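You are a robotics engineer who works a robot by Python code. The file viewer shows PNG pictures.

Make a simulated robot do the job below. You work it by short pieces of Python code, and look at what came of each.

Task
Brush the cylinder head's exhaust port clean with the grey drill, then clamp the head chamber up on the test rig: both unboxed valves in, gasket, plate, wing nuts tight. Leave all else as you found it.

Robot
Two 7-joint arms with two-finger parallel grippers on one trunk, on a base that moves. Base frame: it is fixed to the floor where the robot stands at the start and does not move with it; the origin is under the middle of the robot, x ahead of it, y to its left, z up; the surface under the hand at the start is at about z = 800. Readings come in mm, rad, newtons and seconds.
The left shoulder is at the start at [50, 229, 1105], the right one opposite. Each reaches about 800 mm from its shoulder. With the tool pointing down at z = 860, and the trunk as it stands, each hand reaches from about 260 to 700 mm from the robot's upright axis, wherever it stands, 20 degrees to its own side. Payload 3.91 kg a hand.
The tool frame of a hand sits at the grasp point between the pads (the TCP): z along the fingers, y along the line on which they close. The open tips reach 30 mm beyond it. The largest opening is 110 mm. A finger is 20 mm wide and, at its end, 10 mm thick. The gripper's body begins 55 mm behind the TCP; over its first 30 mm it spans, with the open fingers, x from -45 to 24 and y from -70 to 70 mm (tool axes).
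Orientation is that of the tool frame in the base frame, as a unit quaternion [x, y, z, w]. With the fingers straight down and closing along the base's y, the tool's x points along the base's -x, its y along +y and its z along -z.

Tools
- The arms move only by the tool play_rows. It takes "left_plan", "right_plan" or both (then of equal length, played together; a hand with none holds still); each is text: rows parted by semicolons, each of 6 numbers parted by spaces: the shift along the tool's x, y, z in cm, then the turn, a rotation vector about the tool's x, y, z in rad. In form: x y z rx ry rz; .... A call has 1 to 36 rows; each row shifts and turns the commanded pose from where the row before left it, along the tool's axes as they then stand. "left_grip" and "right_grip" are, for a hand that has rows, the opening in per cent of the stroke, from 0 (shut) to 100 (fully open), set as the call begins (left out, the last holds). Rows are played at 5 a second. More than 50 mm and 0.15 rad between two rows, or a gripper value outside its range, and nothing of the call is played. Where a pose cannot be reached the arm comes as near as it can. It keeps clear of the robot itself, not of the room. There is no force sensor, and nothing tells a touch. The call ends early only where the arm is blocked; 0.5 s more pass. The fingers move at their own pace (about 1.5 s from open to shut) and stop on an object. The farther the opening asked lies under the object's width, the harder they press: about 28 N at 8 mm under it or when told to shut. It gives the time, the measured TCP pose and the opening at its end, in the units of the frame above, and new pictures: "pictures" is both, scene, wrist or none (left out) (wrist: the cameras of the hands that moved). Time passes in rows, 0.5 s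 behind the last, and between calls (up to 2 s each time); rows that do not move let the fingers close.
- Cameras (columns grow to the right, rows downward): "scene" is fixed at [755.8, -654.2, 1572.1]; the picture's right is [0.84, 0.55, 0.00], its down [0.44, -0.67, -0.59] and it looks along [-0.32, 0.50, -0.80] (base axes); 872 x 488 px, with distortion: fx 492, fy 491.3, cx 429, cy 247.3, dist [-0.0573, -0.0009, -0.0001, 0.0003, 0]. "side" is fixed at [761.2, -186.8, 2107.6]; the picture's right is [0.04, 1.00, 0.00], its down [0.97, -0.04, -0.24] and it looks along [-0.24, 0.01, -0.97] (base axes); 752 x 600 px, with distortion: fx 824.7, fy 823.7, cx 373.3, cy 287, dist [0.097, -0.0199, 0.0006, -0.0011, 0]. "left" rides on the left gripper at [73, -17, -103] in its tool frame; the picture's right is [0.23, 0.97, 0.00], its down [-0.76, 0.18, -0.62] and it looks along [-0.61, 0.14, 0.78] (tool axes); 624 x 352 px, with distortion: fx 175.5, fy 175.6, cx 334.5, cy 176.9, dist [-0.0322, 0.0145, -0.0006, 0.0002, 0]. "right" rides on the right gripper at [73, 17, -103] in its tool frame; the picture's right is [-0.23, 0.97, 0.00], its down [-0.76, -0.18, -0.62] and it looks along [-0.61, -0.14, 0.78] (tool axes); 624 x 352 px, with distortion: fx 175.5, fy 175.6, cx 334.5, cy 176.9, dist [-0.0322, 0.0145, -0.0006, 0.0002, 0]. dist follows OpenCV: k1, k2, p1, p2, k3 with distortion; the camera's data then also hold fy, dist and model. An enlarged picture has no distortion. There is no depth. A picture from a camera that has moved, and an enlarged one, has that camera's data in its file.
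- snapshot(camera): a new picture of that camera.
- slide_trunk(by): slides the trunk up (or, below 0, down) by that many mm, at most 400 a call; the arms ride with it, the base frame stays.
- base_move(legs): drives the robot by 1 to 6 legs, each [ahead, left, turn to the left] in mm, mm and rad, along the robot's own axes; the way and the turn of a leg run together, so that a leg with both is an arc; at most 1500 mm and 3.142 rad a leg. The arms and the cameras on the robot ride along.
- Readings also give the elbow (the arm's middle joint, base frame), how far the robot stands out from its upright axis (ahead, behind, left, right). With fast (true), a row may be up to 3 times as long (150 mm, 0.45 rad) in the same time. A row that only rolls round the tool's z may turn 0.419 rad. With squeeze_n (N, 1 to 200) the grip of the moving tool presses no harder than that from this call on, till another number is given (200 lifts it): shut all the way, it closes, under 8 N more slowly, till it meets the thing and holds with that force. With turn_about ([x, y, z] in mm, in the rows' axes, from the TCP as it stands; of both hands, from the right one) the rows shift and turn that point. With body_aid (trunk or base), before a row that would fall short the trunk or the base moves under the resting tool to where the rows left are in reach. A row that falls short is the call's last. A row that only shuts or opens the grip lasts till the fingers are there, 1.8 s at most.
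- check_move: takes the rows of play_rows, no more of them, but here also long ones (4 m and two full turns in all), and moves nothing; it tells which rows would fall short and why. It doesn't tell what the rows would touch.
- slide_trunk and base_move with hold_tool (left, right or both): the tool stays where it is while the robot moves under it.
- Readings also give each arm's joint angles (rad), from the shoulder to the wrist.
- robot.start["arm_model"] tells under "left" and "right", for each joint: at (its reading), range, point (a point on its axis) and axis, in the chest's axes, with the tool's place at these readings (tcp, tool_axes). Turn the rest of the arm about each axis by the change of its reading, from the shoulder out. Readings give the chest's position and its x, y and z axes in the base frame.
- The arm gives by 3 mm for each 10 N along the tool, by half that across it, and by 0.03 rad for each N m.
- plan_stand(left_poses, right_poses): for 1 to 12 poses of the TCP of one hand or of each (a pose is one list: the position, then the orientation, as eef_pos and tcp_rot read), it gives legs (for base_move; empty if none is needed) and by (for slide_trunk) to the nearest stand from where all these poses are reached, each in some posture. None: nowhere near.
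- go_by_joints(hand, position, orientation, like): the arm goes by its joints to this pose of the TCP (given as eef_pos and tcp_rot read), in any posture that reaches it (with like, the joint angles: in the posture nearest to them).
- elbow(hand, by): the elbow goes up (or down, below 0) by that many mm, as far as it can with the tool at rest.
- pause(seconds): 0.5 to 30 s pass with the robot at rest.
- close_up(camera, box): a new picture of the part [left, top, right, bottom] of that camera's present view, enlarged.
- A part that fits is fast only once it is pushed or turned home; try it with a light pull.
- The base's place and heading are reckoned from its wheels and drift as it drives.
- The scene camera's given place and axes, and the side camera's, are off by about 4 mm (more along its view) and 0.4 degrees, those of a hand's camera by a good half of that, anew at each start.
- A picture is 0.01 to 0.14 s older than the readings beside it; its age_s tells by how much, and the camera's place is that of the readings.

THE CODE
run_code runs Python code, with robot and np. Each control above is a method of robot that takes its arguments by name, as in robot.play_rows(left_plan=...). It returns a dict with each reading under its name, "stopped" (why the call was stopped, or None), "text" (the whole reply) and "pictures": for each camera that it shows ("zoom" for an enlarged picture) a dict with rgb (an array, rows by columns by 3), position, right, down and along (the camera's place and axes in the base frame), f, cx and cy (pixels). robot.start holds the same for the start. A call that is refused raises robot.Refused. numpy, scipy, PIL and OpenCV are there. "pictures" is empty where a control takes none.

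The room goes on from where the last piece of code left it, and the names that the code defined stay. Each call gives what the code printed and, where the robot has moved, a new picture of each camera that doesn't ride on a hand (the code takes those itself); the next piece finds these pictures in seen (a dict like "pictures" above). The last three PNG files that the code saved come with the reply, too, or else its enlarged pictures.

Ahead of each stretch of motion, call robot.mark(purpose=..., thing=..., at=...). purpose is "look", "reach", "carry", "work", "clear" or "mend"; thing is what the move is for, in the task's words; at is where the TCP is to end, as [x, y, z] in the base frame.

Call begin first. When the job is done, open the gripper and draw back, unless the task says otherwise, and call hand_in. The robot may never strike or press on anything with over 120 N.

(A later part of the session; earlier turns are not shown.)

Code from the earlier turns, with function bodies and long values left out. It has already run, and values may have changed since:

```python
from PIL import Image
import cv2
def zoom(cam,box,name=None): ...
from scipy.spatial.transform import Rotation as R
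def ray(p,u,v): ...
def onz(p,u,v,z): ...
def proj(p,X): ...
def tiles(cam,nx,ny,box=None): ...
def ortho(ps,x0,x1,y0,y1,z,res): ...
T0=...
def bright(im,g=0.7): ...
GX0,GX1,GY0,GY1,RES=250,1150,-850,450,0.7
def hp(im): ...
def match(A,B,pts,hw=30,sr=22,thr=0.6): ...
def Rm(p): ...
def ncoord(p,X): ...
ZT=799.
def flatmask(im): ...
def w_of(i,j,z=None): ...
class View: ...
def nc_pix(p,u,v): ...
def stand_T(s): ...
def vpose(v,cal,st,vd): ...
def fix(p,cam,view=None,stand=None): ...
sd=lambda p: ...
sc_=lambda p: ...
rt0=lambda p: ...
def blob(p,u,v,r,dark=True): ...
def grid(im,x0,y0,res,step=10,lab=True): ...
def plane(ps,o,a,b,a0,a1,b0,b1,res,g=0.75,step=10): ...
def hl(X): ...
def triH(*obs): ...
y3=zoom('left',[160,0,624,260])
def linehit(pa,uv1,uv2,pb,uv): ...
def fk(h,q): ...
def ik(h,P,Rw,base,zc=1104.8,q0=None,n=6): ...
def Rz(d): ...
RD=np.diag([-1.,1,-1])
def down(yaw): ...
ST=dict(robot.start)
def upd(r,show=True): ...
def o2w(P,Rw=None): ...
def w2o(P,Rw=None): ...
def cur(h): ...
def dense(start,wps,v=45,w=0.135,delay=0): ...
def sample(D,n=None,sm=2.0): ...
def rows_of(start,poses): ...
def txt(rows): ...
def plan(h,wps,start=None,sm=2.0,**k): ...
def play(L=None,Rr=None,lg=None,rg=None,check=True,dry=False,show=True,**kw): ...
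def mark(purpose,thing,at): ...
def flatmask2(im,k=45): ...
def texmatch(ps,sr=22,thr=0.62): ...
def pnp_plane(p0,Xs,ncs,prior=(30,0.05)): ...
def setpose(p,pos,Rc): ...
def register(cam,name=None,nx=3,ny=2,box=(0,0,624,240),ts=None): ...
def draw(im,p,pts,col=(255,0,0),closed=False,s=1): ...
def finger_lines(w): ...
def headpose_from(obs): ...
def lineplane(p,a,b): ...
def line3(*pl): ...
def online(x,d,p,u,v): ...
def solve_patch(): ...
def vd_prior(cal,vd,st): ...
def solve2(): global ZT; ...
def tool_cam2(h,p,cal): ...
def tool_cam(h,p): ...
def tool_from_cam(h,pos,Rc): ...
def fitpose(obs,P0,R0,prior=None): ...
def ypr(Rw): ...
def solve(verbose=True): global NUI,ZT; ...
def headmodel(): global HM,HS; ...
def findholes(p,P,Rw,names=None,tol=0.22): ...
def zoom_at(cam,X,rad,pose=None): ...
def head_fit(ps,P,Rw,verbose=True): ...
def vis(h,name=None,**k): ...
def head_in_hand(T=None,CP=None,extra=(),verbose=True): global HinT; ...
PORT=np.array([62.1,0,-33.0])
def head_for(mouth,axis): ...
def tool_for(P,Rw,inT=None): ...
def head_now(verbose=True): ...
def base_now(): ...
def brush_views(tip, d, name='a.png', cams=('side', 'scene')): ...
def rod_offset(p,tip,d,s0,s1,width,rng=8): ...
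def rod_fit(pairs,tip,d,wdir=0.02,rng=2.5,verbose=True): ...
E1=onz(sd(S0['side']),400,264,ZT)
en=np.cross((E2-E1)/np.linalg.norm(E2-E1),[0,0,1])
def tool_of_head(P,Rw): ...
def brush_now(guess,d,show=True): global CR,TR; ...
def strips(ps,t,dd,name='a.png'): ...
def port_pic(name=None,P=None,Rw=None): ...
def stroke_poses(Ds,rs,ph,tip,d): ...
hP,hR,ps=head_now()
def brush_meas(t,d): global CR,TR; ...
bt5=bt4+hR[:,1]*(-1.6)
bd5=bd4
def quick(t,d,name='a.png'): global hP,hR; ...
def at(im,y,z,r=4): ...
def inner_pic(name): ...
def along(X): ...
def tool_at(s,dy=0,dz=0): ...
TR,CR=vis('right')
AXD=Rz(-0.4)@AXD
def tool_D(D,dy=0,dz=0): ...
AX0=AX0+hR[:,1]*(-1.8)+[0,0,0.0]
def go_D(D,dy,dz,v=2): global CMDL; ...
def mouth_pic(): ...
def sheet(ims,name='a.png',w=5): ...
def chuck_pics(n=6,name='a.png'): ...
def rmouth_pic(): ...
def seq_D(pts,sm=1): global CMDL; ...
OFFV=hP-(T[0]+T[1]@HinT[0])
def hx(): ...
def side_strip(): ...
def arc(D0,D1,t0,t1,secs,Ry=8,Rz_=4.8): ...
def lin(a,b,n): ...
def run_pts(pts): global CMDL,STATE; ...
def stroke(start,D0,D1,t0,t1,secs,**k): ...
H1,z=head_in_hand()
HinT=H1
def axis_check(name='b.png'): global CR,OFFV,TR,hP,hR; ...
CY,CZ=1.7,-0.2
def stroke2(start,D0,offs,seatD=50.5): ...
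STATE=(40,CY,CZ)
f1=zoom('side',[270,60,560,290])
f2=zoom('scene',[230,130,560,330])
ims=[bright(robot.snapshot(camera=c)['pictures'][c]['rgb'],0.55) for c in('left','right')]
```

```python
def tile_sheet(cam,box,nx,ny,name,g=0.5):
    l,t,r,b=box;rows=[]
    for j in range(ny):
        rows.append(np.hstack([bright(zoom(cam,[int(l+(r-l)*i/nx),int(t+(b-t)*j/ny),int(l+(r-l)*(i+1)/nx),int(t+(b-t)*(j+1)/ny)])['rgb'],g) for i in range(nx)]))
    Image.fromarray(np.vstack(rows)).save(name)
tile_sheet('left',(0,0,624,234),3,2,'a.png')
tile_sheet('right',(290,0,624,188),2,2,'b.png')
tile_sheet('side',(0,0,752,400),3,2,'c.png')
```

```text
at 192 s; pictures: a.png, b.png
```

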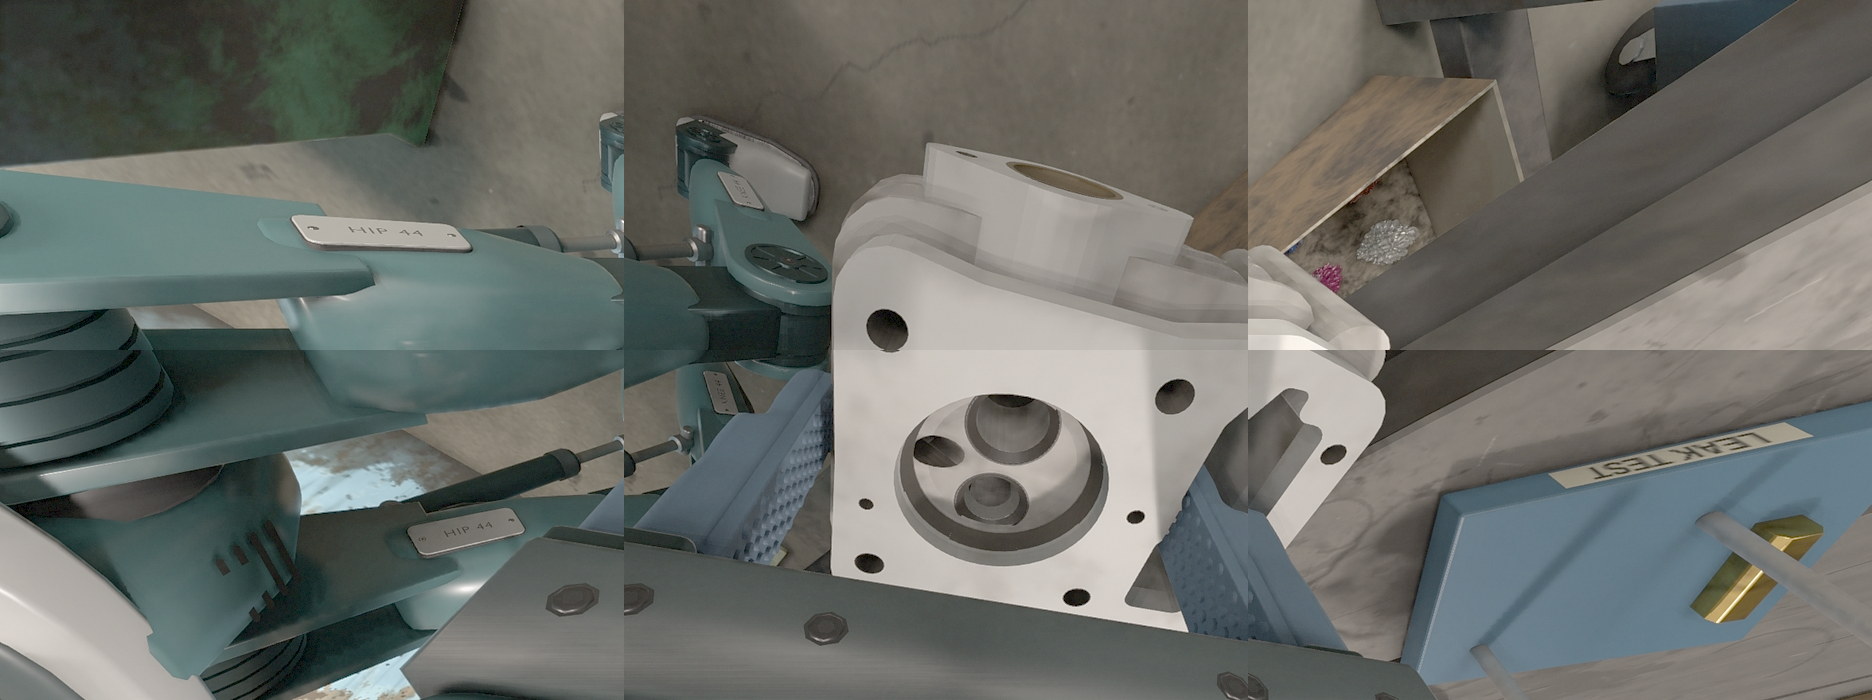

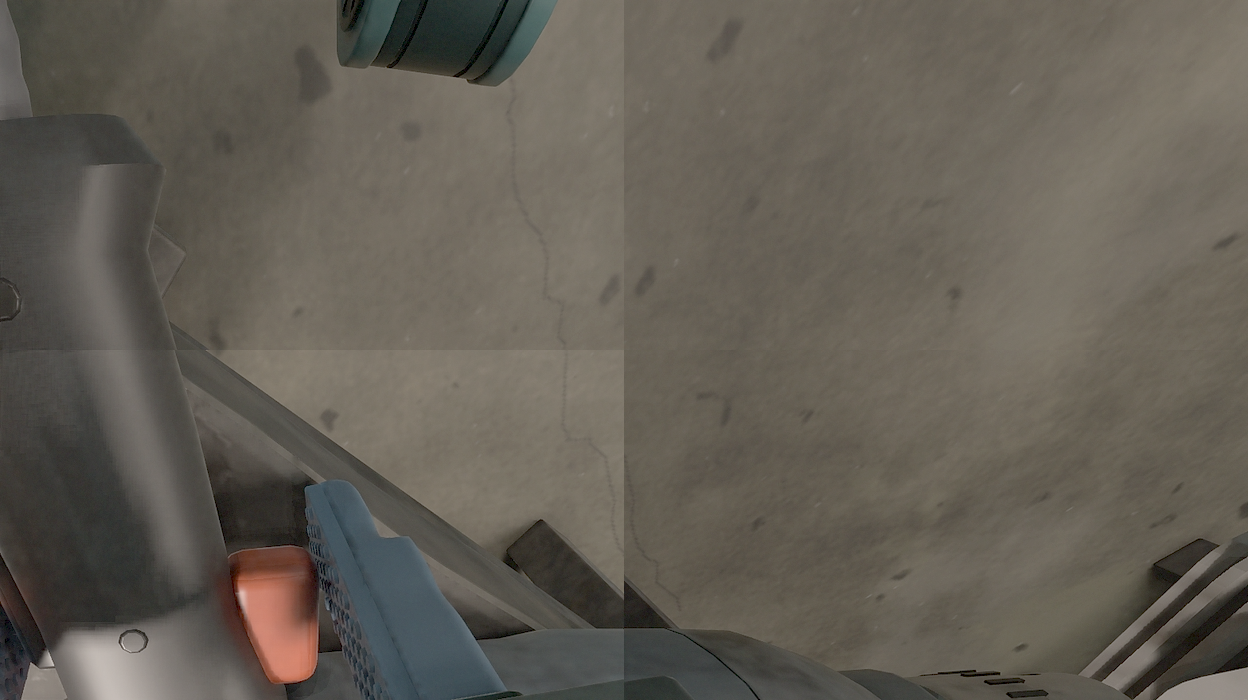

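View /workdir/runs/start0/c.png

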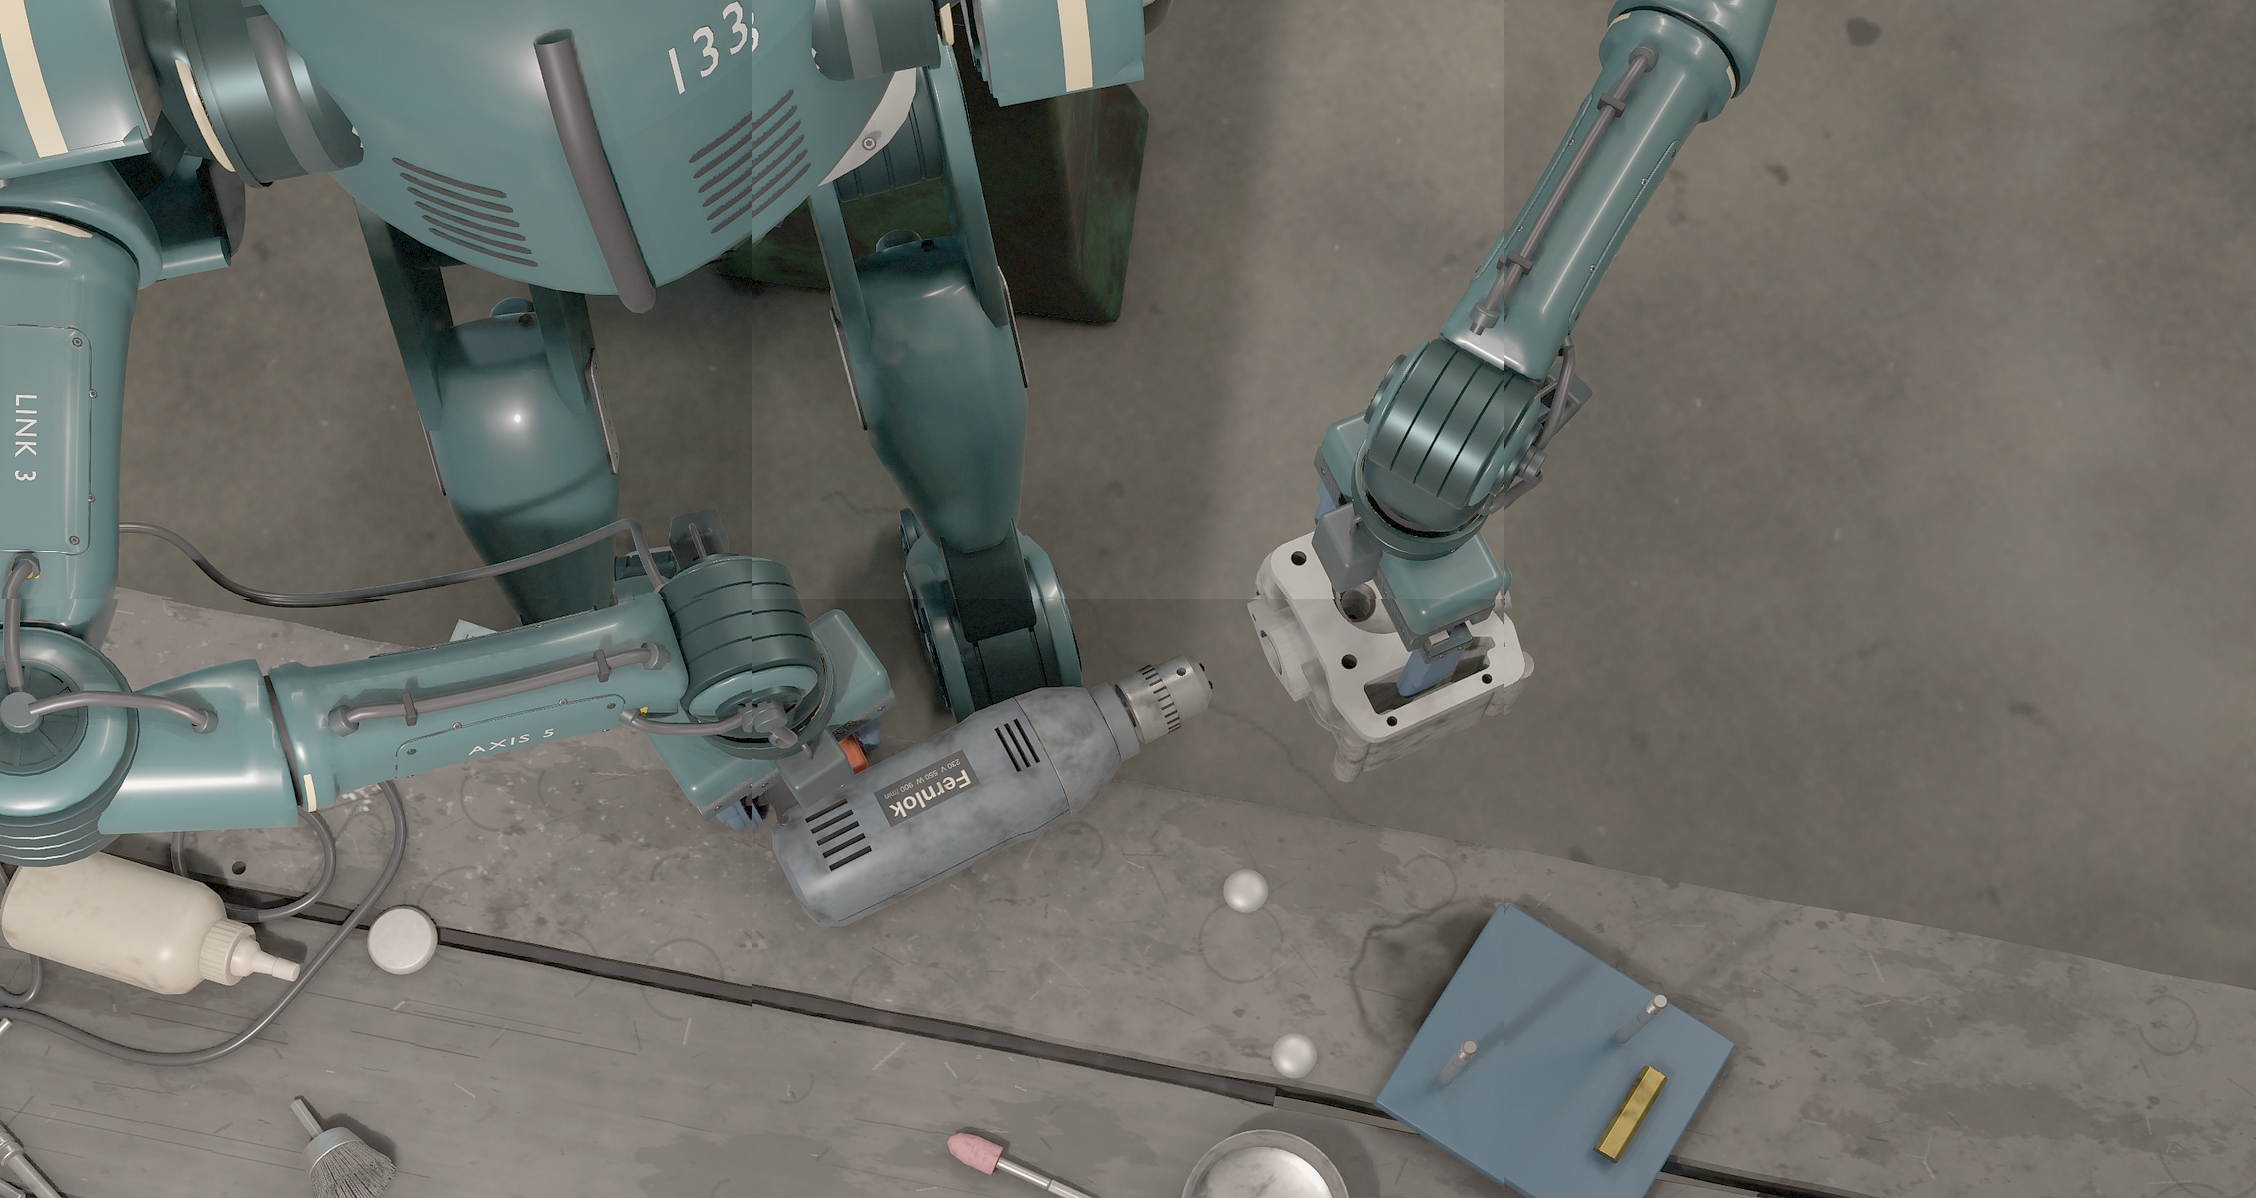

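```python
tile_sheet('scene',(300,0,740,246),2,2,'a.png')
tile_sheet('scene',(0,240,440,486),2,2,'b.png')
cs=tiles('side',4,3,(0,170,752,600))
On=ortho([sd(p) for p in cs],GX0,GX1,GY0,GY1,ZT,1.0);Oo=ortho([sd(p) for p in T0['side']],GX0,GX1,GY0,GY1,ZT,1.0)
Image.fromarray(np.vstack([bright(On)[:700],bright(Oo)[:700]])).save('d.png')
```

```text
at 192 s; pictures: a.png, b.png, d.png
```

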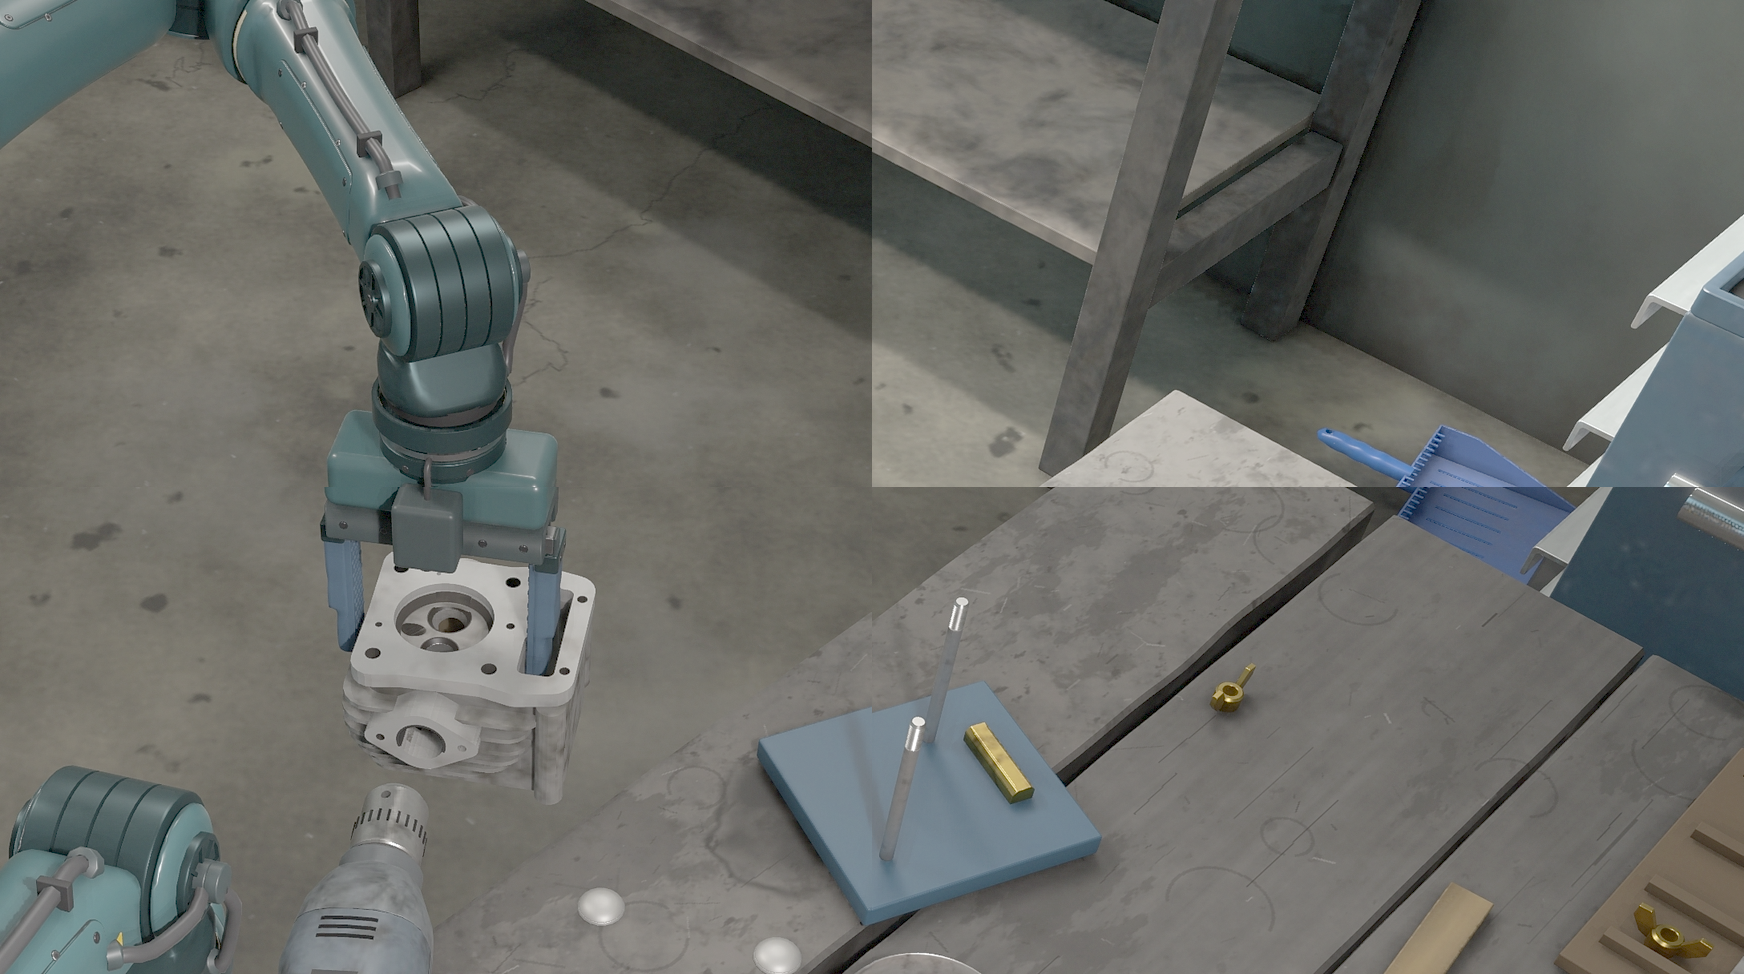

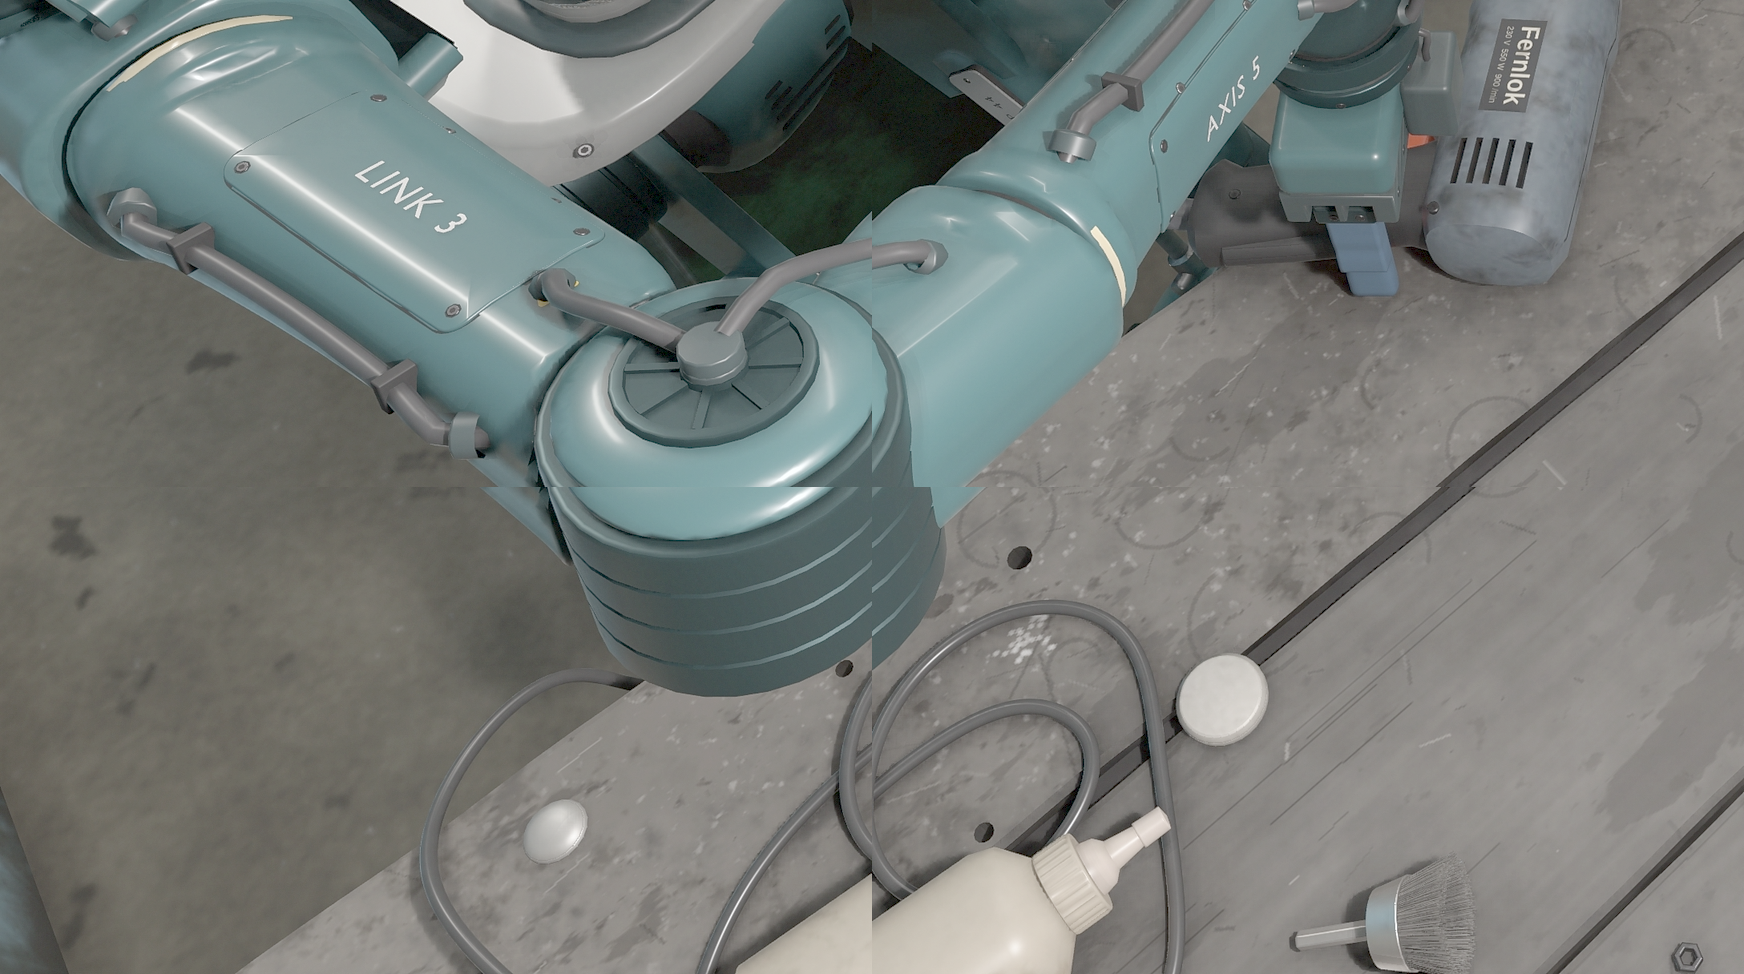

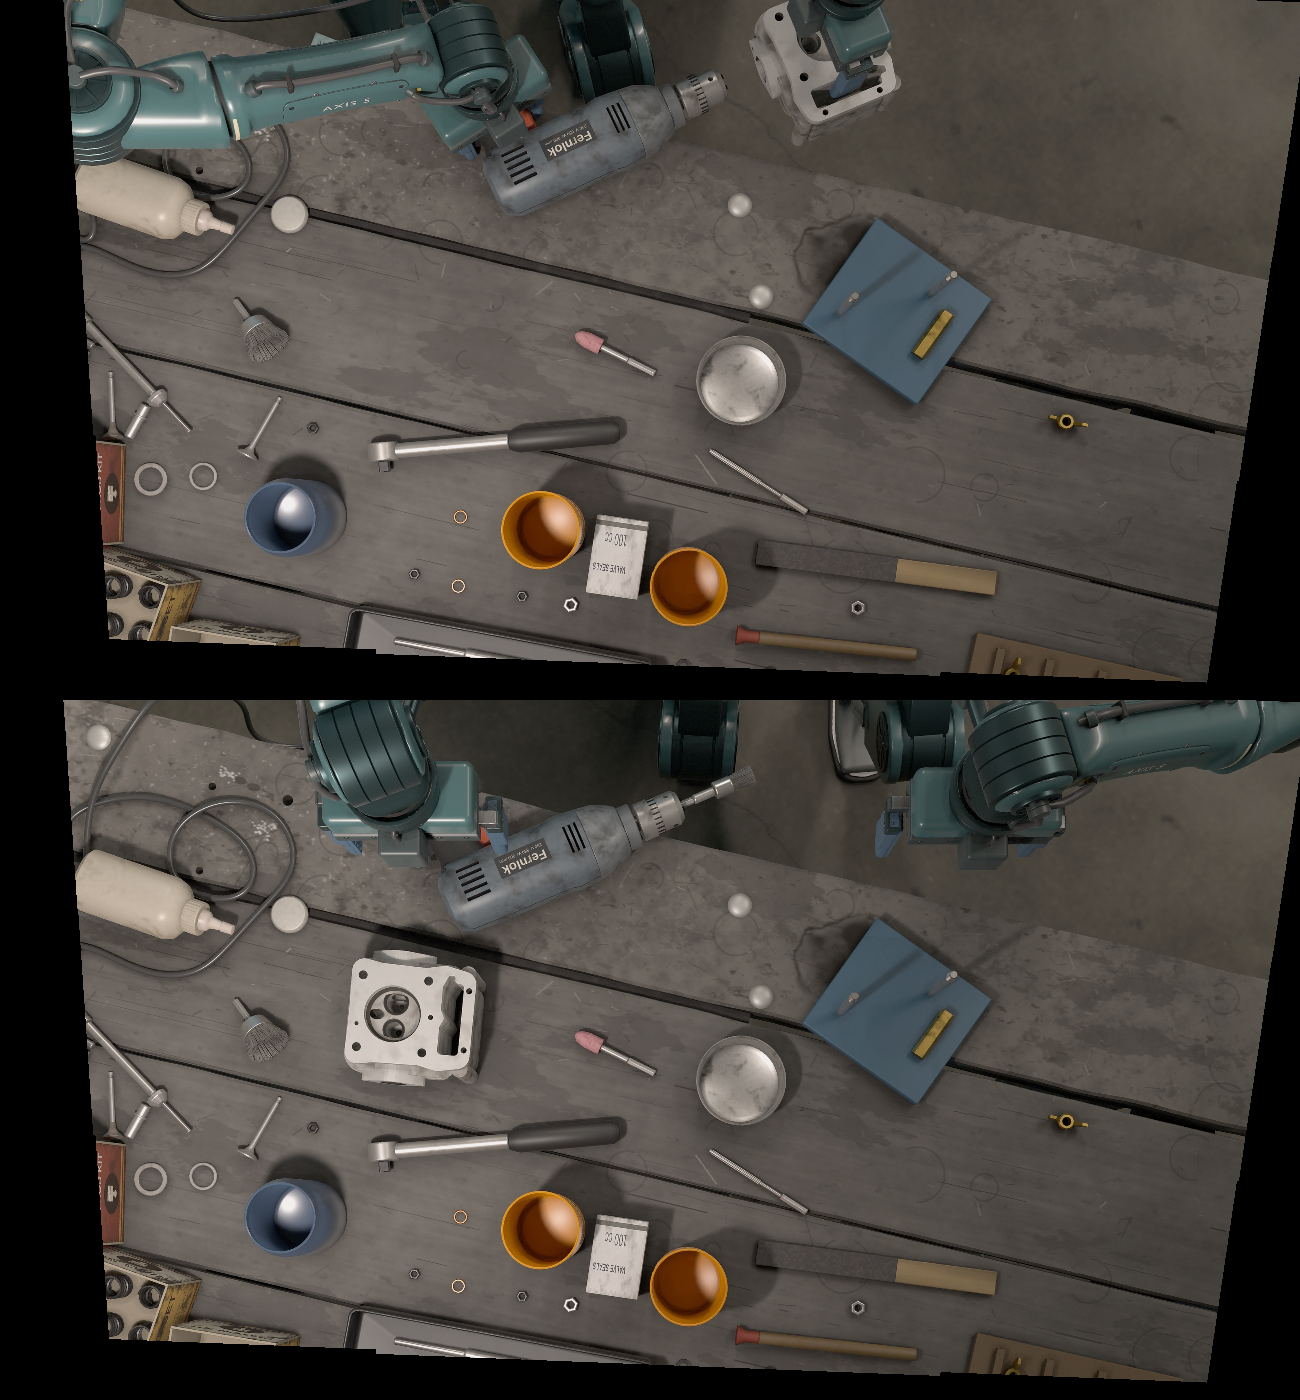

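```python
H1,z=head_in_hand();HinT=H1;print(HinT[0],np.degrees(R.from_matrix(HinT[1]@RD.T).as_rotvec()))
a,b=quick(bt5,bd5)
Tn=tool_for(hP,hR)
Pp=np.array([503,-195,ZT+77.85]);Tp=tool_for(Pp,Rz(-45))
mark('mend','cylinder head',Tp[0])
L=plan('left',[(Tn[0]+bd5*8+[0,0,45],None,22),(Tn[0]+bd5*8+[15,0,105],None,30),(Tp[0]+[0,0,95],Tp[1],42),(Tp[0]+[0,0,14],Tp[1],25),(Tp[0]+[0,0,-2.5],Tp[1],6)],start=Tn)
r=play(L)
hP,hR,ps=head_now()
```

```text
in-hand change [ 0.31 -0.01  0.47] [-0.09 -1.38 -0.1 ] 7
[-0.72 -0.03  6.08] [ 0.01  3.44 -0.16]
head [306.46 -33.75 863.38] [-67.52  -0.09   0.3 ] tip in head [ 41.59   3.29 -33.06]
t 196.1 stopped: None
  left [ 502.95 -192.72  882.2 ] yaw -45.4 z [  4.02  -3.85 -99.84] w 92.1 q [ 1.32  0.64 -1.35  1.68  1.37 -1.6   0.05]
  right [ 381.36 -347.73  836.7 ] yaw 32.5 z [   0.3    -0.33 -100.  ] w 66.5 q [ 1.61  0.19 -1.89  1.9   1.5  -1.26  1.31]
head [ 503.29 -194.5   876.55] [-45.26  -0.04  -0.06] [(0, 'h3', np.float64(0.07)), (0, 's1', np.float64(0.06)), (0, 's2', np.float64(0.01)), (1, 'h3', np.float64(0.03)), (1, 'h4', np.float64(0.03)), (1, 's2', np.float64(0.07)), (1, 's3', np.float64(0.05)), (1, 's4', np.float64(0.02))]
 vs reading [-0.38 -1.01  0.38] [-0.17 -0.15  0.  ]
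at 196 s; pictures: scene, side, a.png
```

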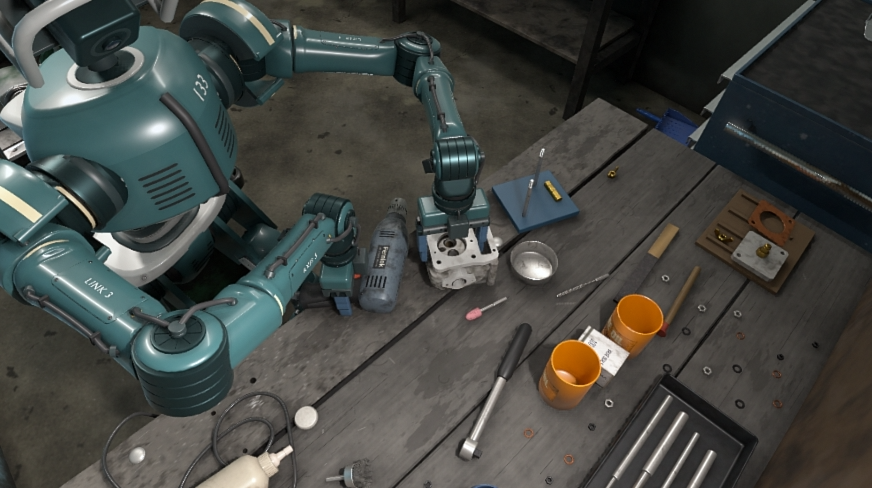

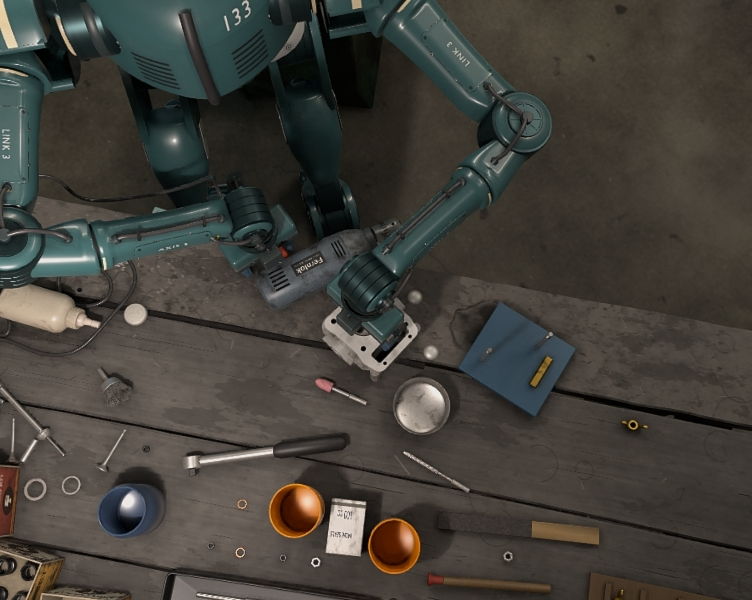

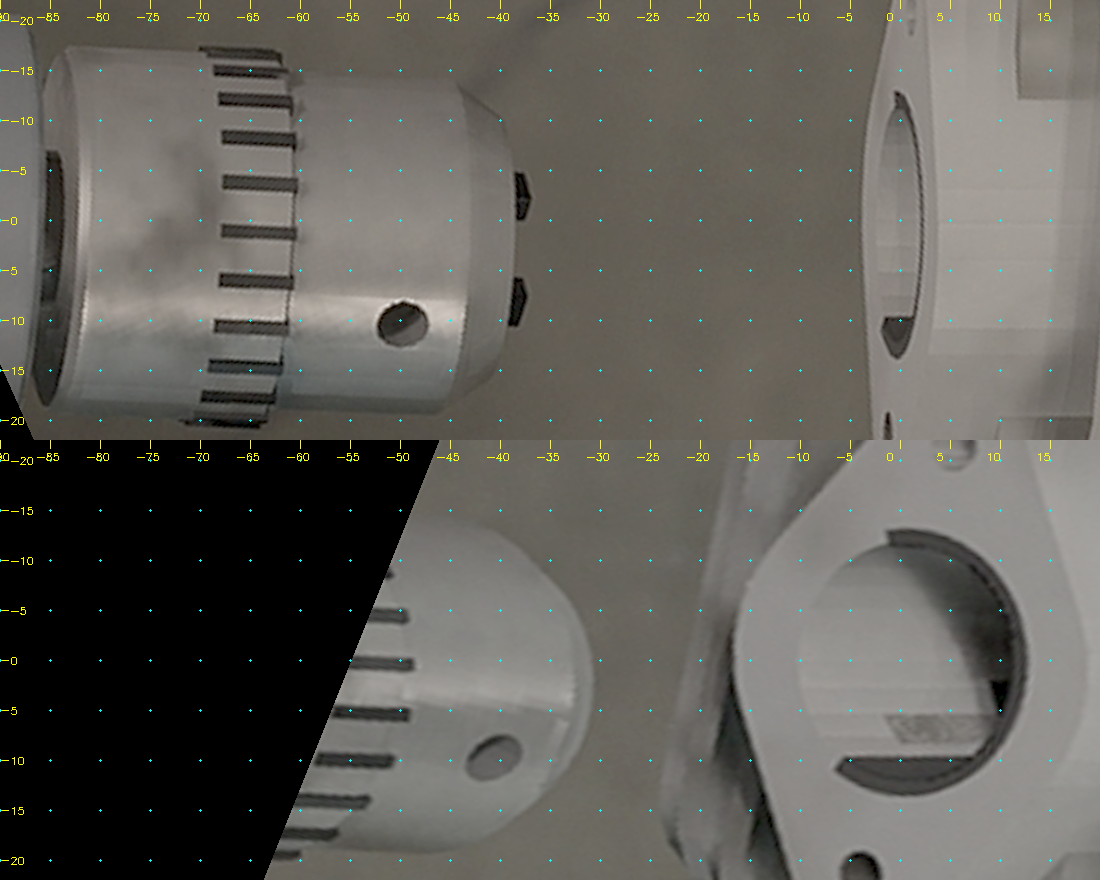

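```python
def Ry_(d): return R.from_rotvec([0,np.radians(d),0]).as_matrix()
def Rx_(d): return R.from_rotvec([np.radians(d),0,0]).as_matrix()
def look(yaw,pitch): return Rz(yaw)@Ry_(-pitch)@RD     # fingers pitched forward from straight down
mark('clear','cylinder head',cur('left')[0]+[0,0,50])
play([np.zeros(6)],lg=101,show=False)
T=cur('left')
Pl=np.array([215,70,640.]);Rl=look(-25,25)
L=plan('left',[(T[0]-T[1][:,2]*45,None,18),(T[0]+[-25,25,75],None,35),([300,40,940],look(-35,0),45),([235,70,800],look(-28,12),45),(Pl,Rl,45)])
mark('look','brush of the drill',Pl)
r=play(L)
if r: tile_sheet('left',(0,0,624,234),3,2,'a.png')
```

```text
t 202.6 stopped: None
  left [213.73  68.06 641.1 ] yaw -24.4 z [ 38.46 -17.14 -90.7 ] w 100.6 q [ 0.39  1.59 -1.54  1.8   2.06 -0.05 -1.03]
  right [ 380.46 -347.13  836.3 ] yaw 32.5 z [   0.44   -0.08 -100.  ] w 66.5 q [ 1.65  0.19 -1.88  1.91  1.54 -1.27  1.3 ]
at 203 s; pictures: scene, side, a.png
```

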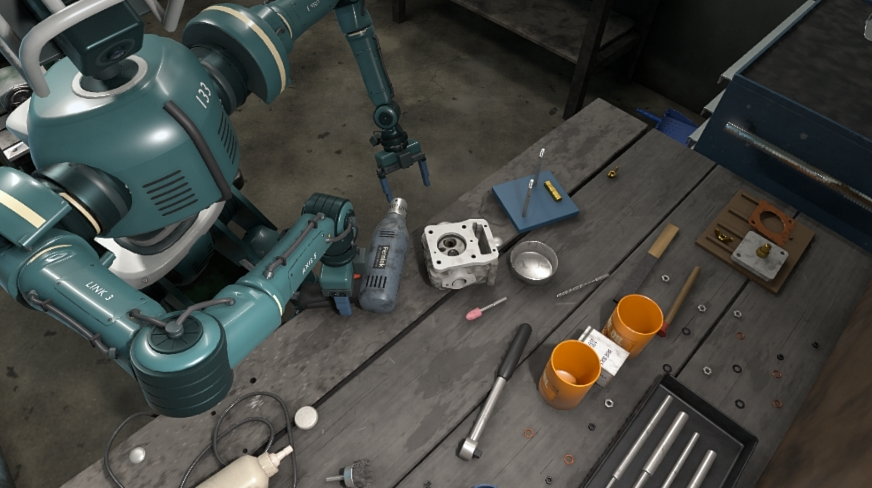

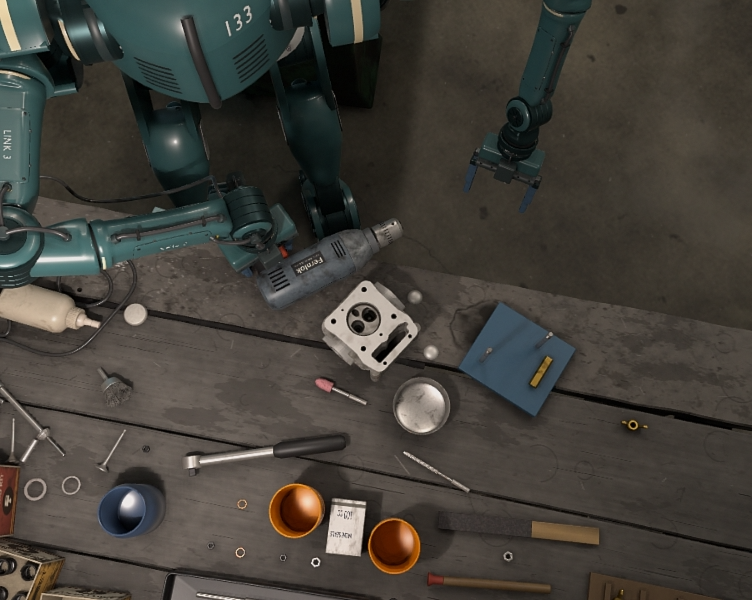

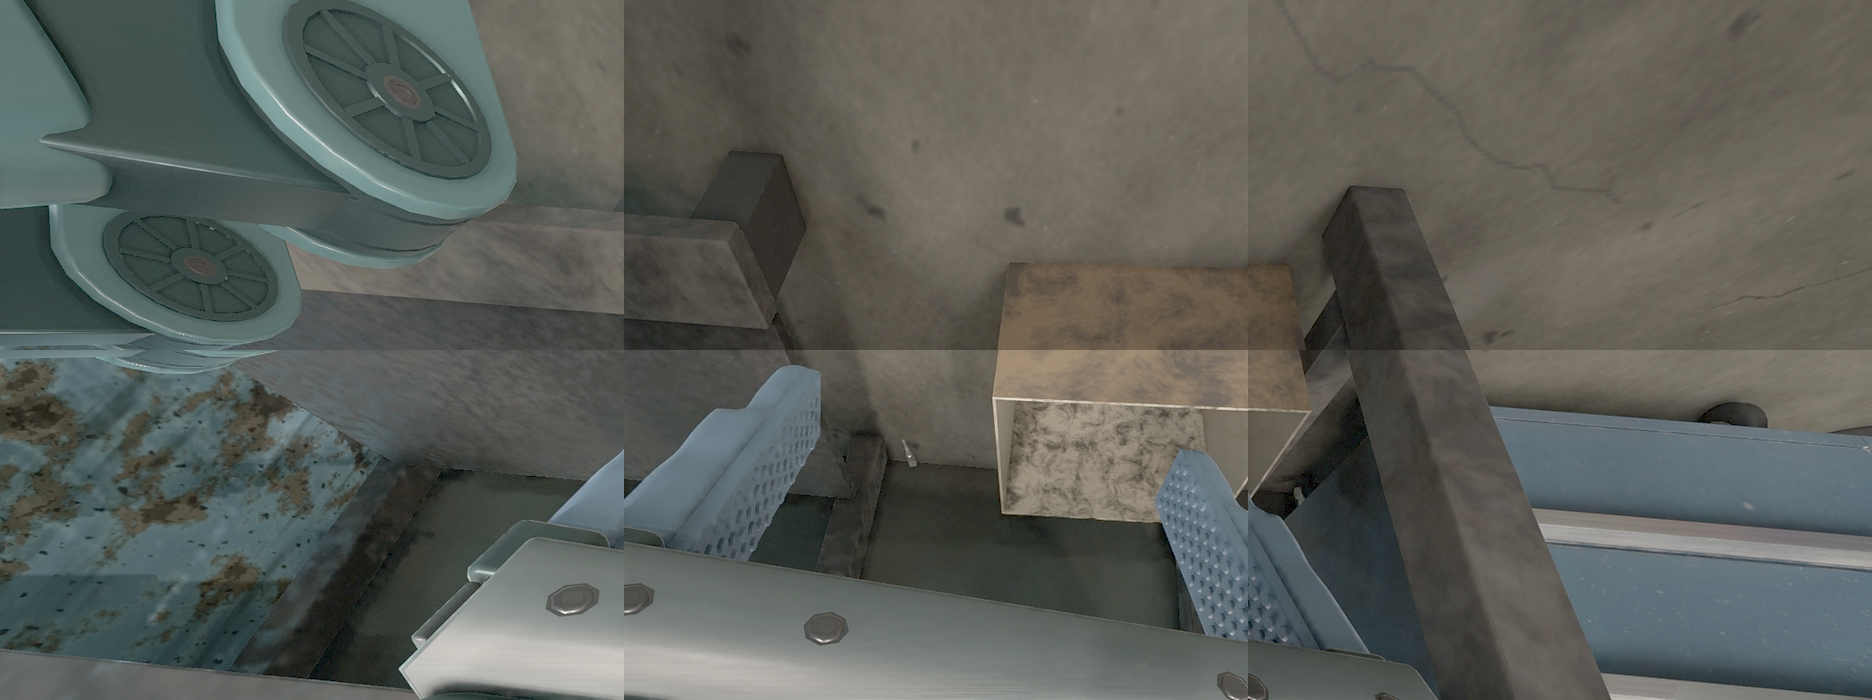

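```python
np.set_printoptions(precision=0)
g0=fix(robot.snapshot(camera='left')['pictures']['left'],'left')
g1=fix(zoom('left',[280,128,330,170]),'left');Image.fromarray(bright(g1['rgb'],0.45)).resize((1248,700),Image.BICUBIC).save('a.png')
Image.fromarray(bright(g0['rgb'],0.5)).resize((1872,1056),Image.LANCZOS).save('b.png')
print(g0['position'])
for n,uv in [('brush',(302,151)),('wall',(315,155)),('mid leg',(260,51)),('mid leg back',(268,75)),('rear leg',(294,146)),('box',(336,88)),('box2',(429,88)),('left leg',(450,62))]:
    print(n,onz(g0,*uv,0))
```

```text
[110.  98. 704.]
brush [1037. -411.    0.]
wall [1093. -332.    0.]
mid leg [ 394. -327.    0.]
mid leg back [ 487. -348.    0.]
rear leg [ 976. -445.    0.]
box [594. -70.   0.]
box2 [652. 322.   0.]
left leg [552. 370.   0.]
at 203 s; pictures: a.png, b.png
```

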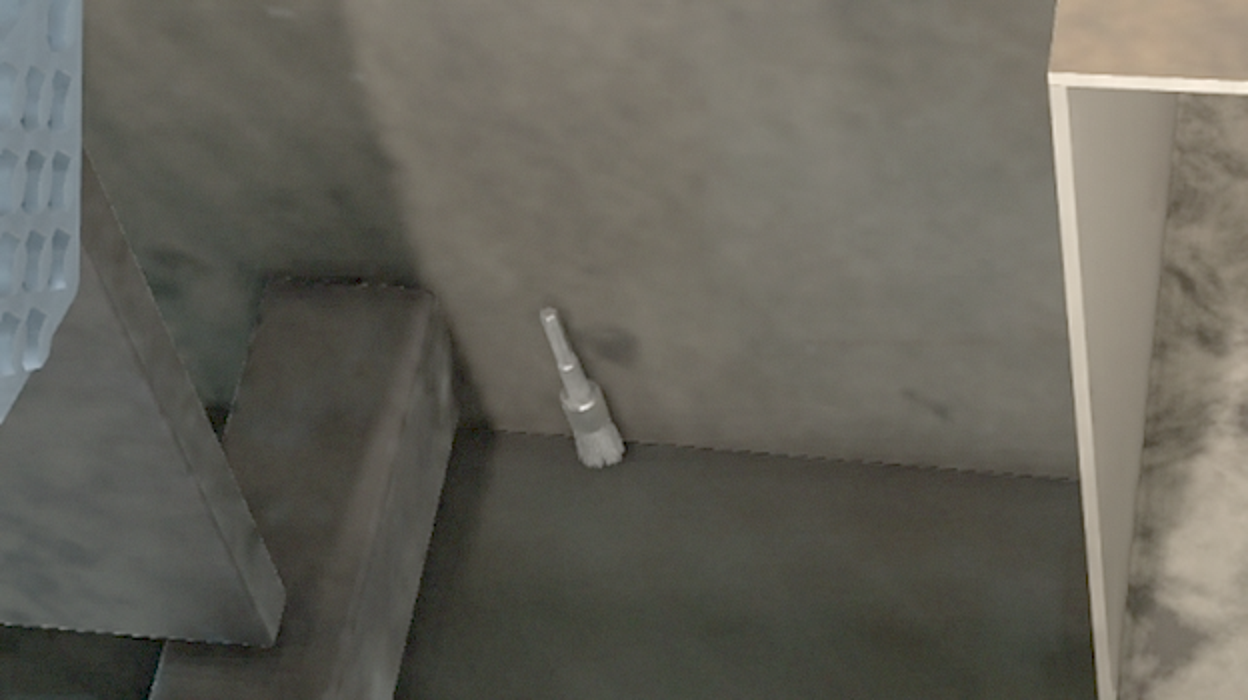

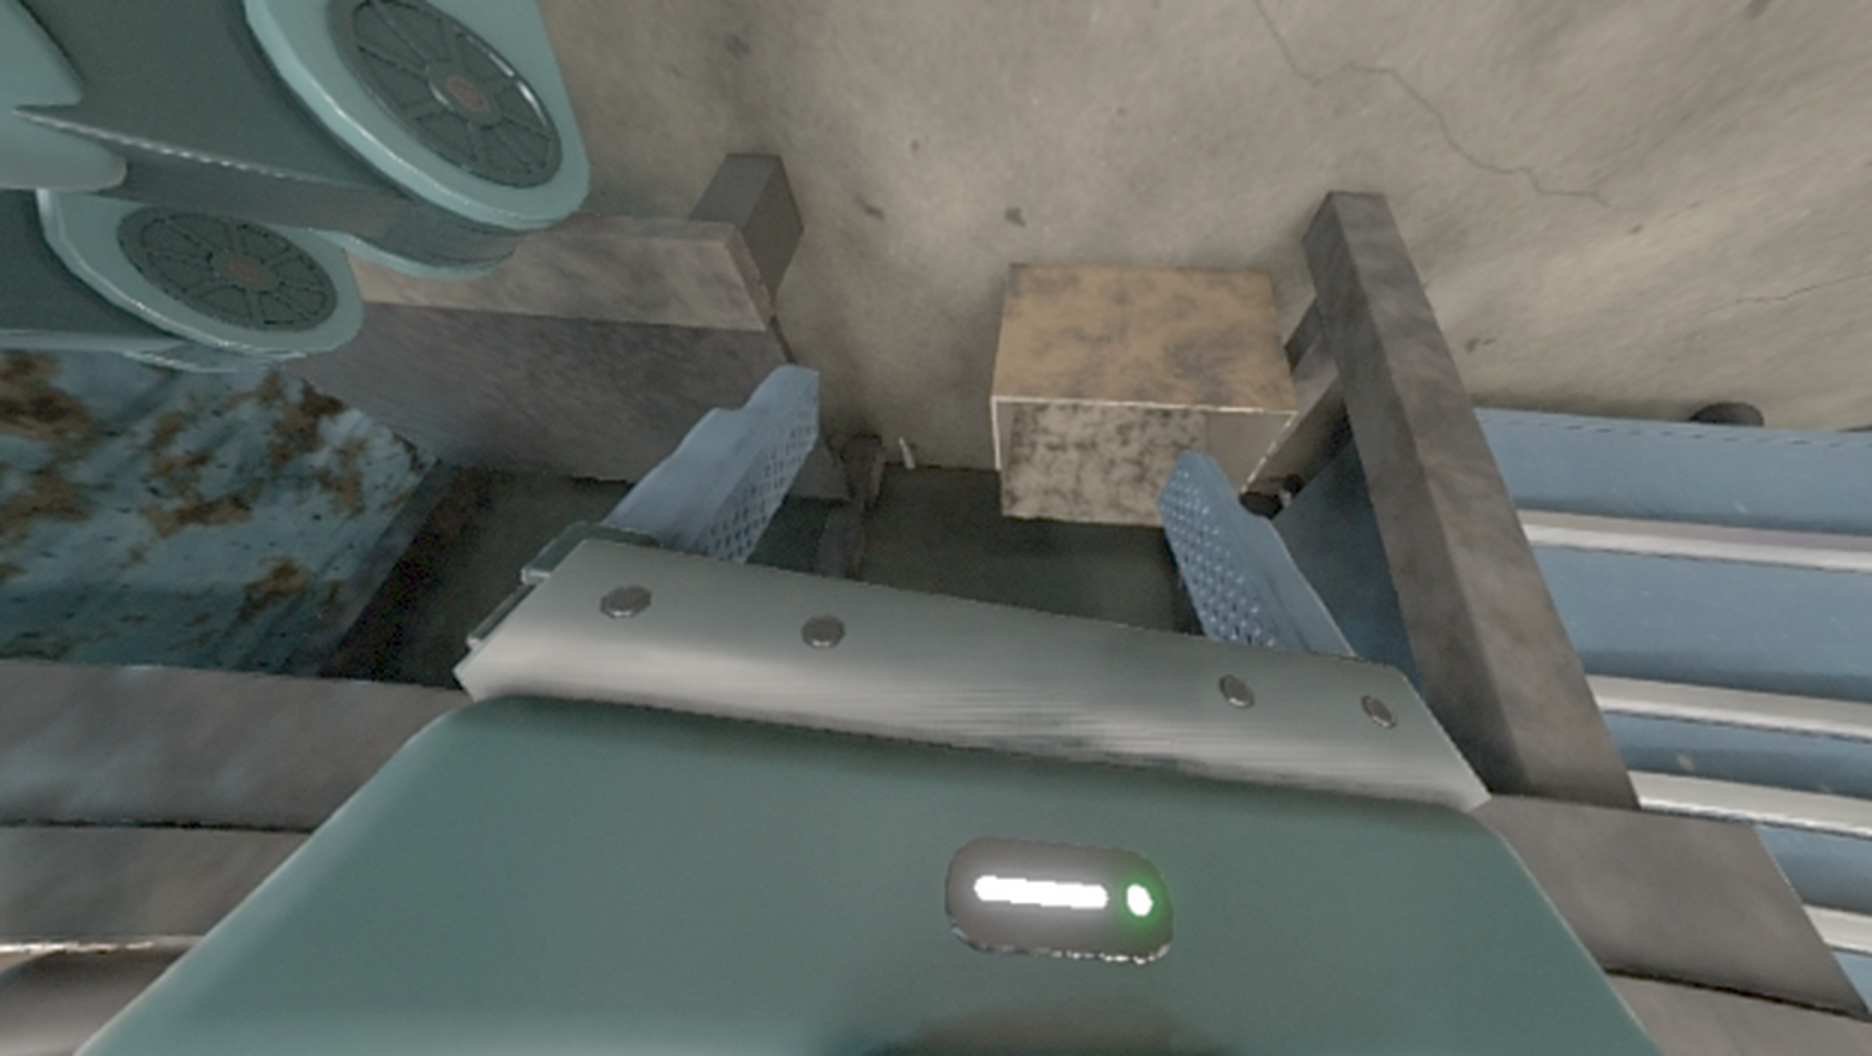

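```python
ev=np.array([-en[1],en[0],0])
def uvz(X): X=np.array(X)-[E1[0],E1[1],0];return np.array([X@en,X@ev,X[2]])
def UVZ(u,v,z): return np.array([E1[0],E1[1],0])+en*u+ev*v+[0,0,z]
def onu(p,a,b,u):
    o,d=ray(p,a,b);return uvz(o+d*(u-uvz(o)[0])/(d@en))
B=lambda x,y:((x+.5)/3-.5,(y+.5)/3-.5)
for n,uv,u in [('apron low R',(300,680),39),('apron low L',(1560,798),39),('top under R',(200,828),0),('top under L',(1700,983),0),('shelf top',(770,330),39),('shelf low',(735,225),39),('box top R',(993,398),178),('box top L',(1297,412),178)]:
    print(n,onu(g0,*B(*uv),u))
for n,uv,z in [('box foot',(1008,264),0),('box foot L',(1270,273),0),('foot',(782,154),0),('foot back',(803,226),0),('rear leg',(882,437),0),('wall',(960,468),0),('left leg',(1332,192),0)]:
    print(n,uvz(onz(g0,*B(*uv),z)))
zb=onu(g0,*B(993,398),178)[2];print('box rear',uvz(onz(g0,*B(1003,515),zb)),uvz(onz(g0,*B(1165,527),zb)))
zs=onu(g0,*B(770,330),39)[2];print('shelf rear',uvz(onz(g0,*B(848,498),zs)))
bsh=onz(g1,548/2,312/2,3);bti=onz(g1,602/2,455/2,10);print('brush shank',uvz(bsh),'tip',uvz(bti),np.linalg.norm(bsh-bti))
L3=fix(y3,'left','left')
for n,uv in [('broom head end',(890,428)),('broom handle end',(1017,357)),('pan handle',(1074,368)),('pan front',(910,450)),('pan front2',(970,465))]:
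    print(n,onz(L3,uv[0]/2,uv[1]/2,12))
print('cam',uvz(g0['position']),'base',uvz(np.r_[ST['robot x, y, heading'][:2],0]))
k=[p for p in T0['left']]
Image.fromarray(plane([fix(p,'left','left') for p in k],[0,0,12],[1,0,0],[0,1,0],300,900,700,1500,0.8,g=0.5,step=50)).save('a.png')
```

```text
apron low R [  39. -329.  676.]
apron low L [ 39. 516. 671.]
top under R [  -0. -268.  755.]
top under L [ -0. 510. 750.]
shelf top [  39. -108.  313.]
shelf low [  39. -199.  151.]
box top R [178. 107. 257.]
box top L [178. 488. 240.]
box foot [176. 103.   0.]
box foot L [160. 480.   0.]
foot [  40. -189.    0.]
foot back [ 136. -194.    0.]
rear leg [ 627. -177.    0.]
wall [726.  -6.   0.]
left leg [ 45. 505.   0.]
box rear [477. 121. 257.] [471. 403. 257.]
shelf rear [ 364. -113.  313.]
brush shank [ 631. -131.    3.] tip [ 722. -121.   10.] 91.8257801660424
broom head end [ 806. 1319.   12.]
broom handle end [ 553. 1472.   12.]
pan handle [ 544. 1642.   12.]
pan front [ 857. 1433.   12.]
pan front2 [ 863. 1650.   12.]
cam [-331.  160.  704.] base [-277. -358.    0.]
at 203 s; pictures: a.png
```

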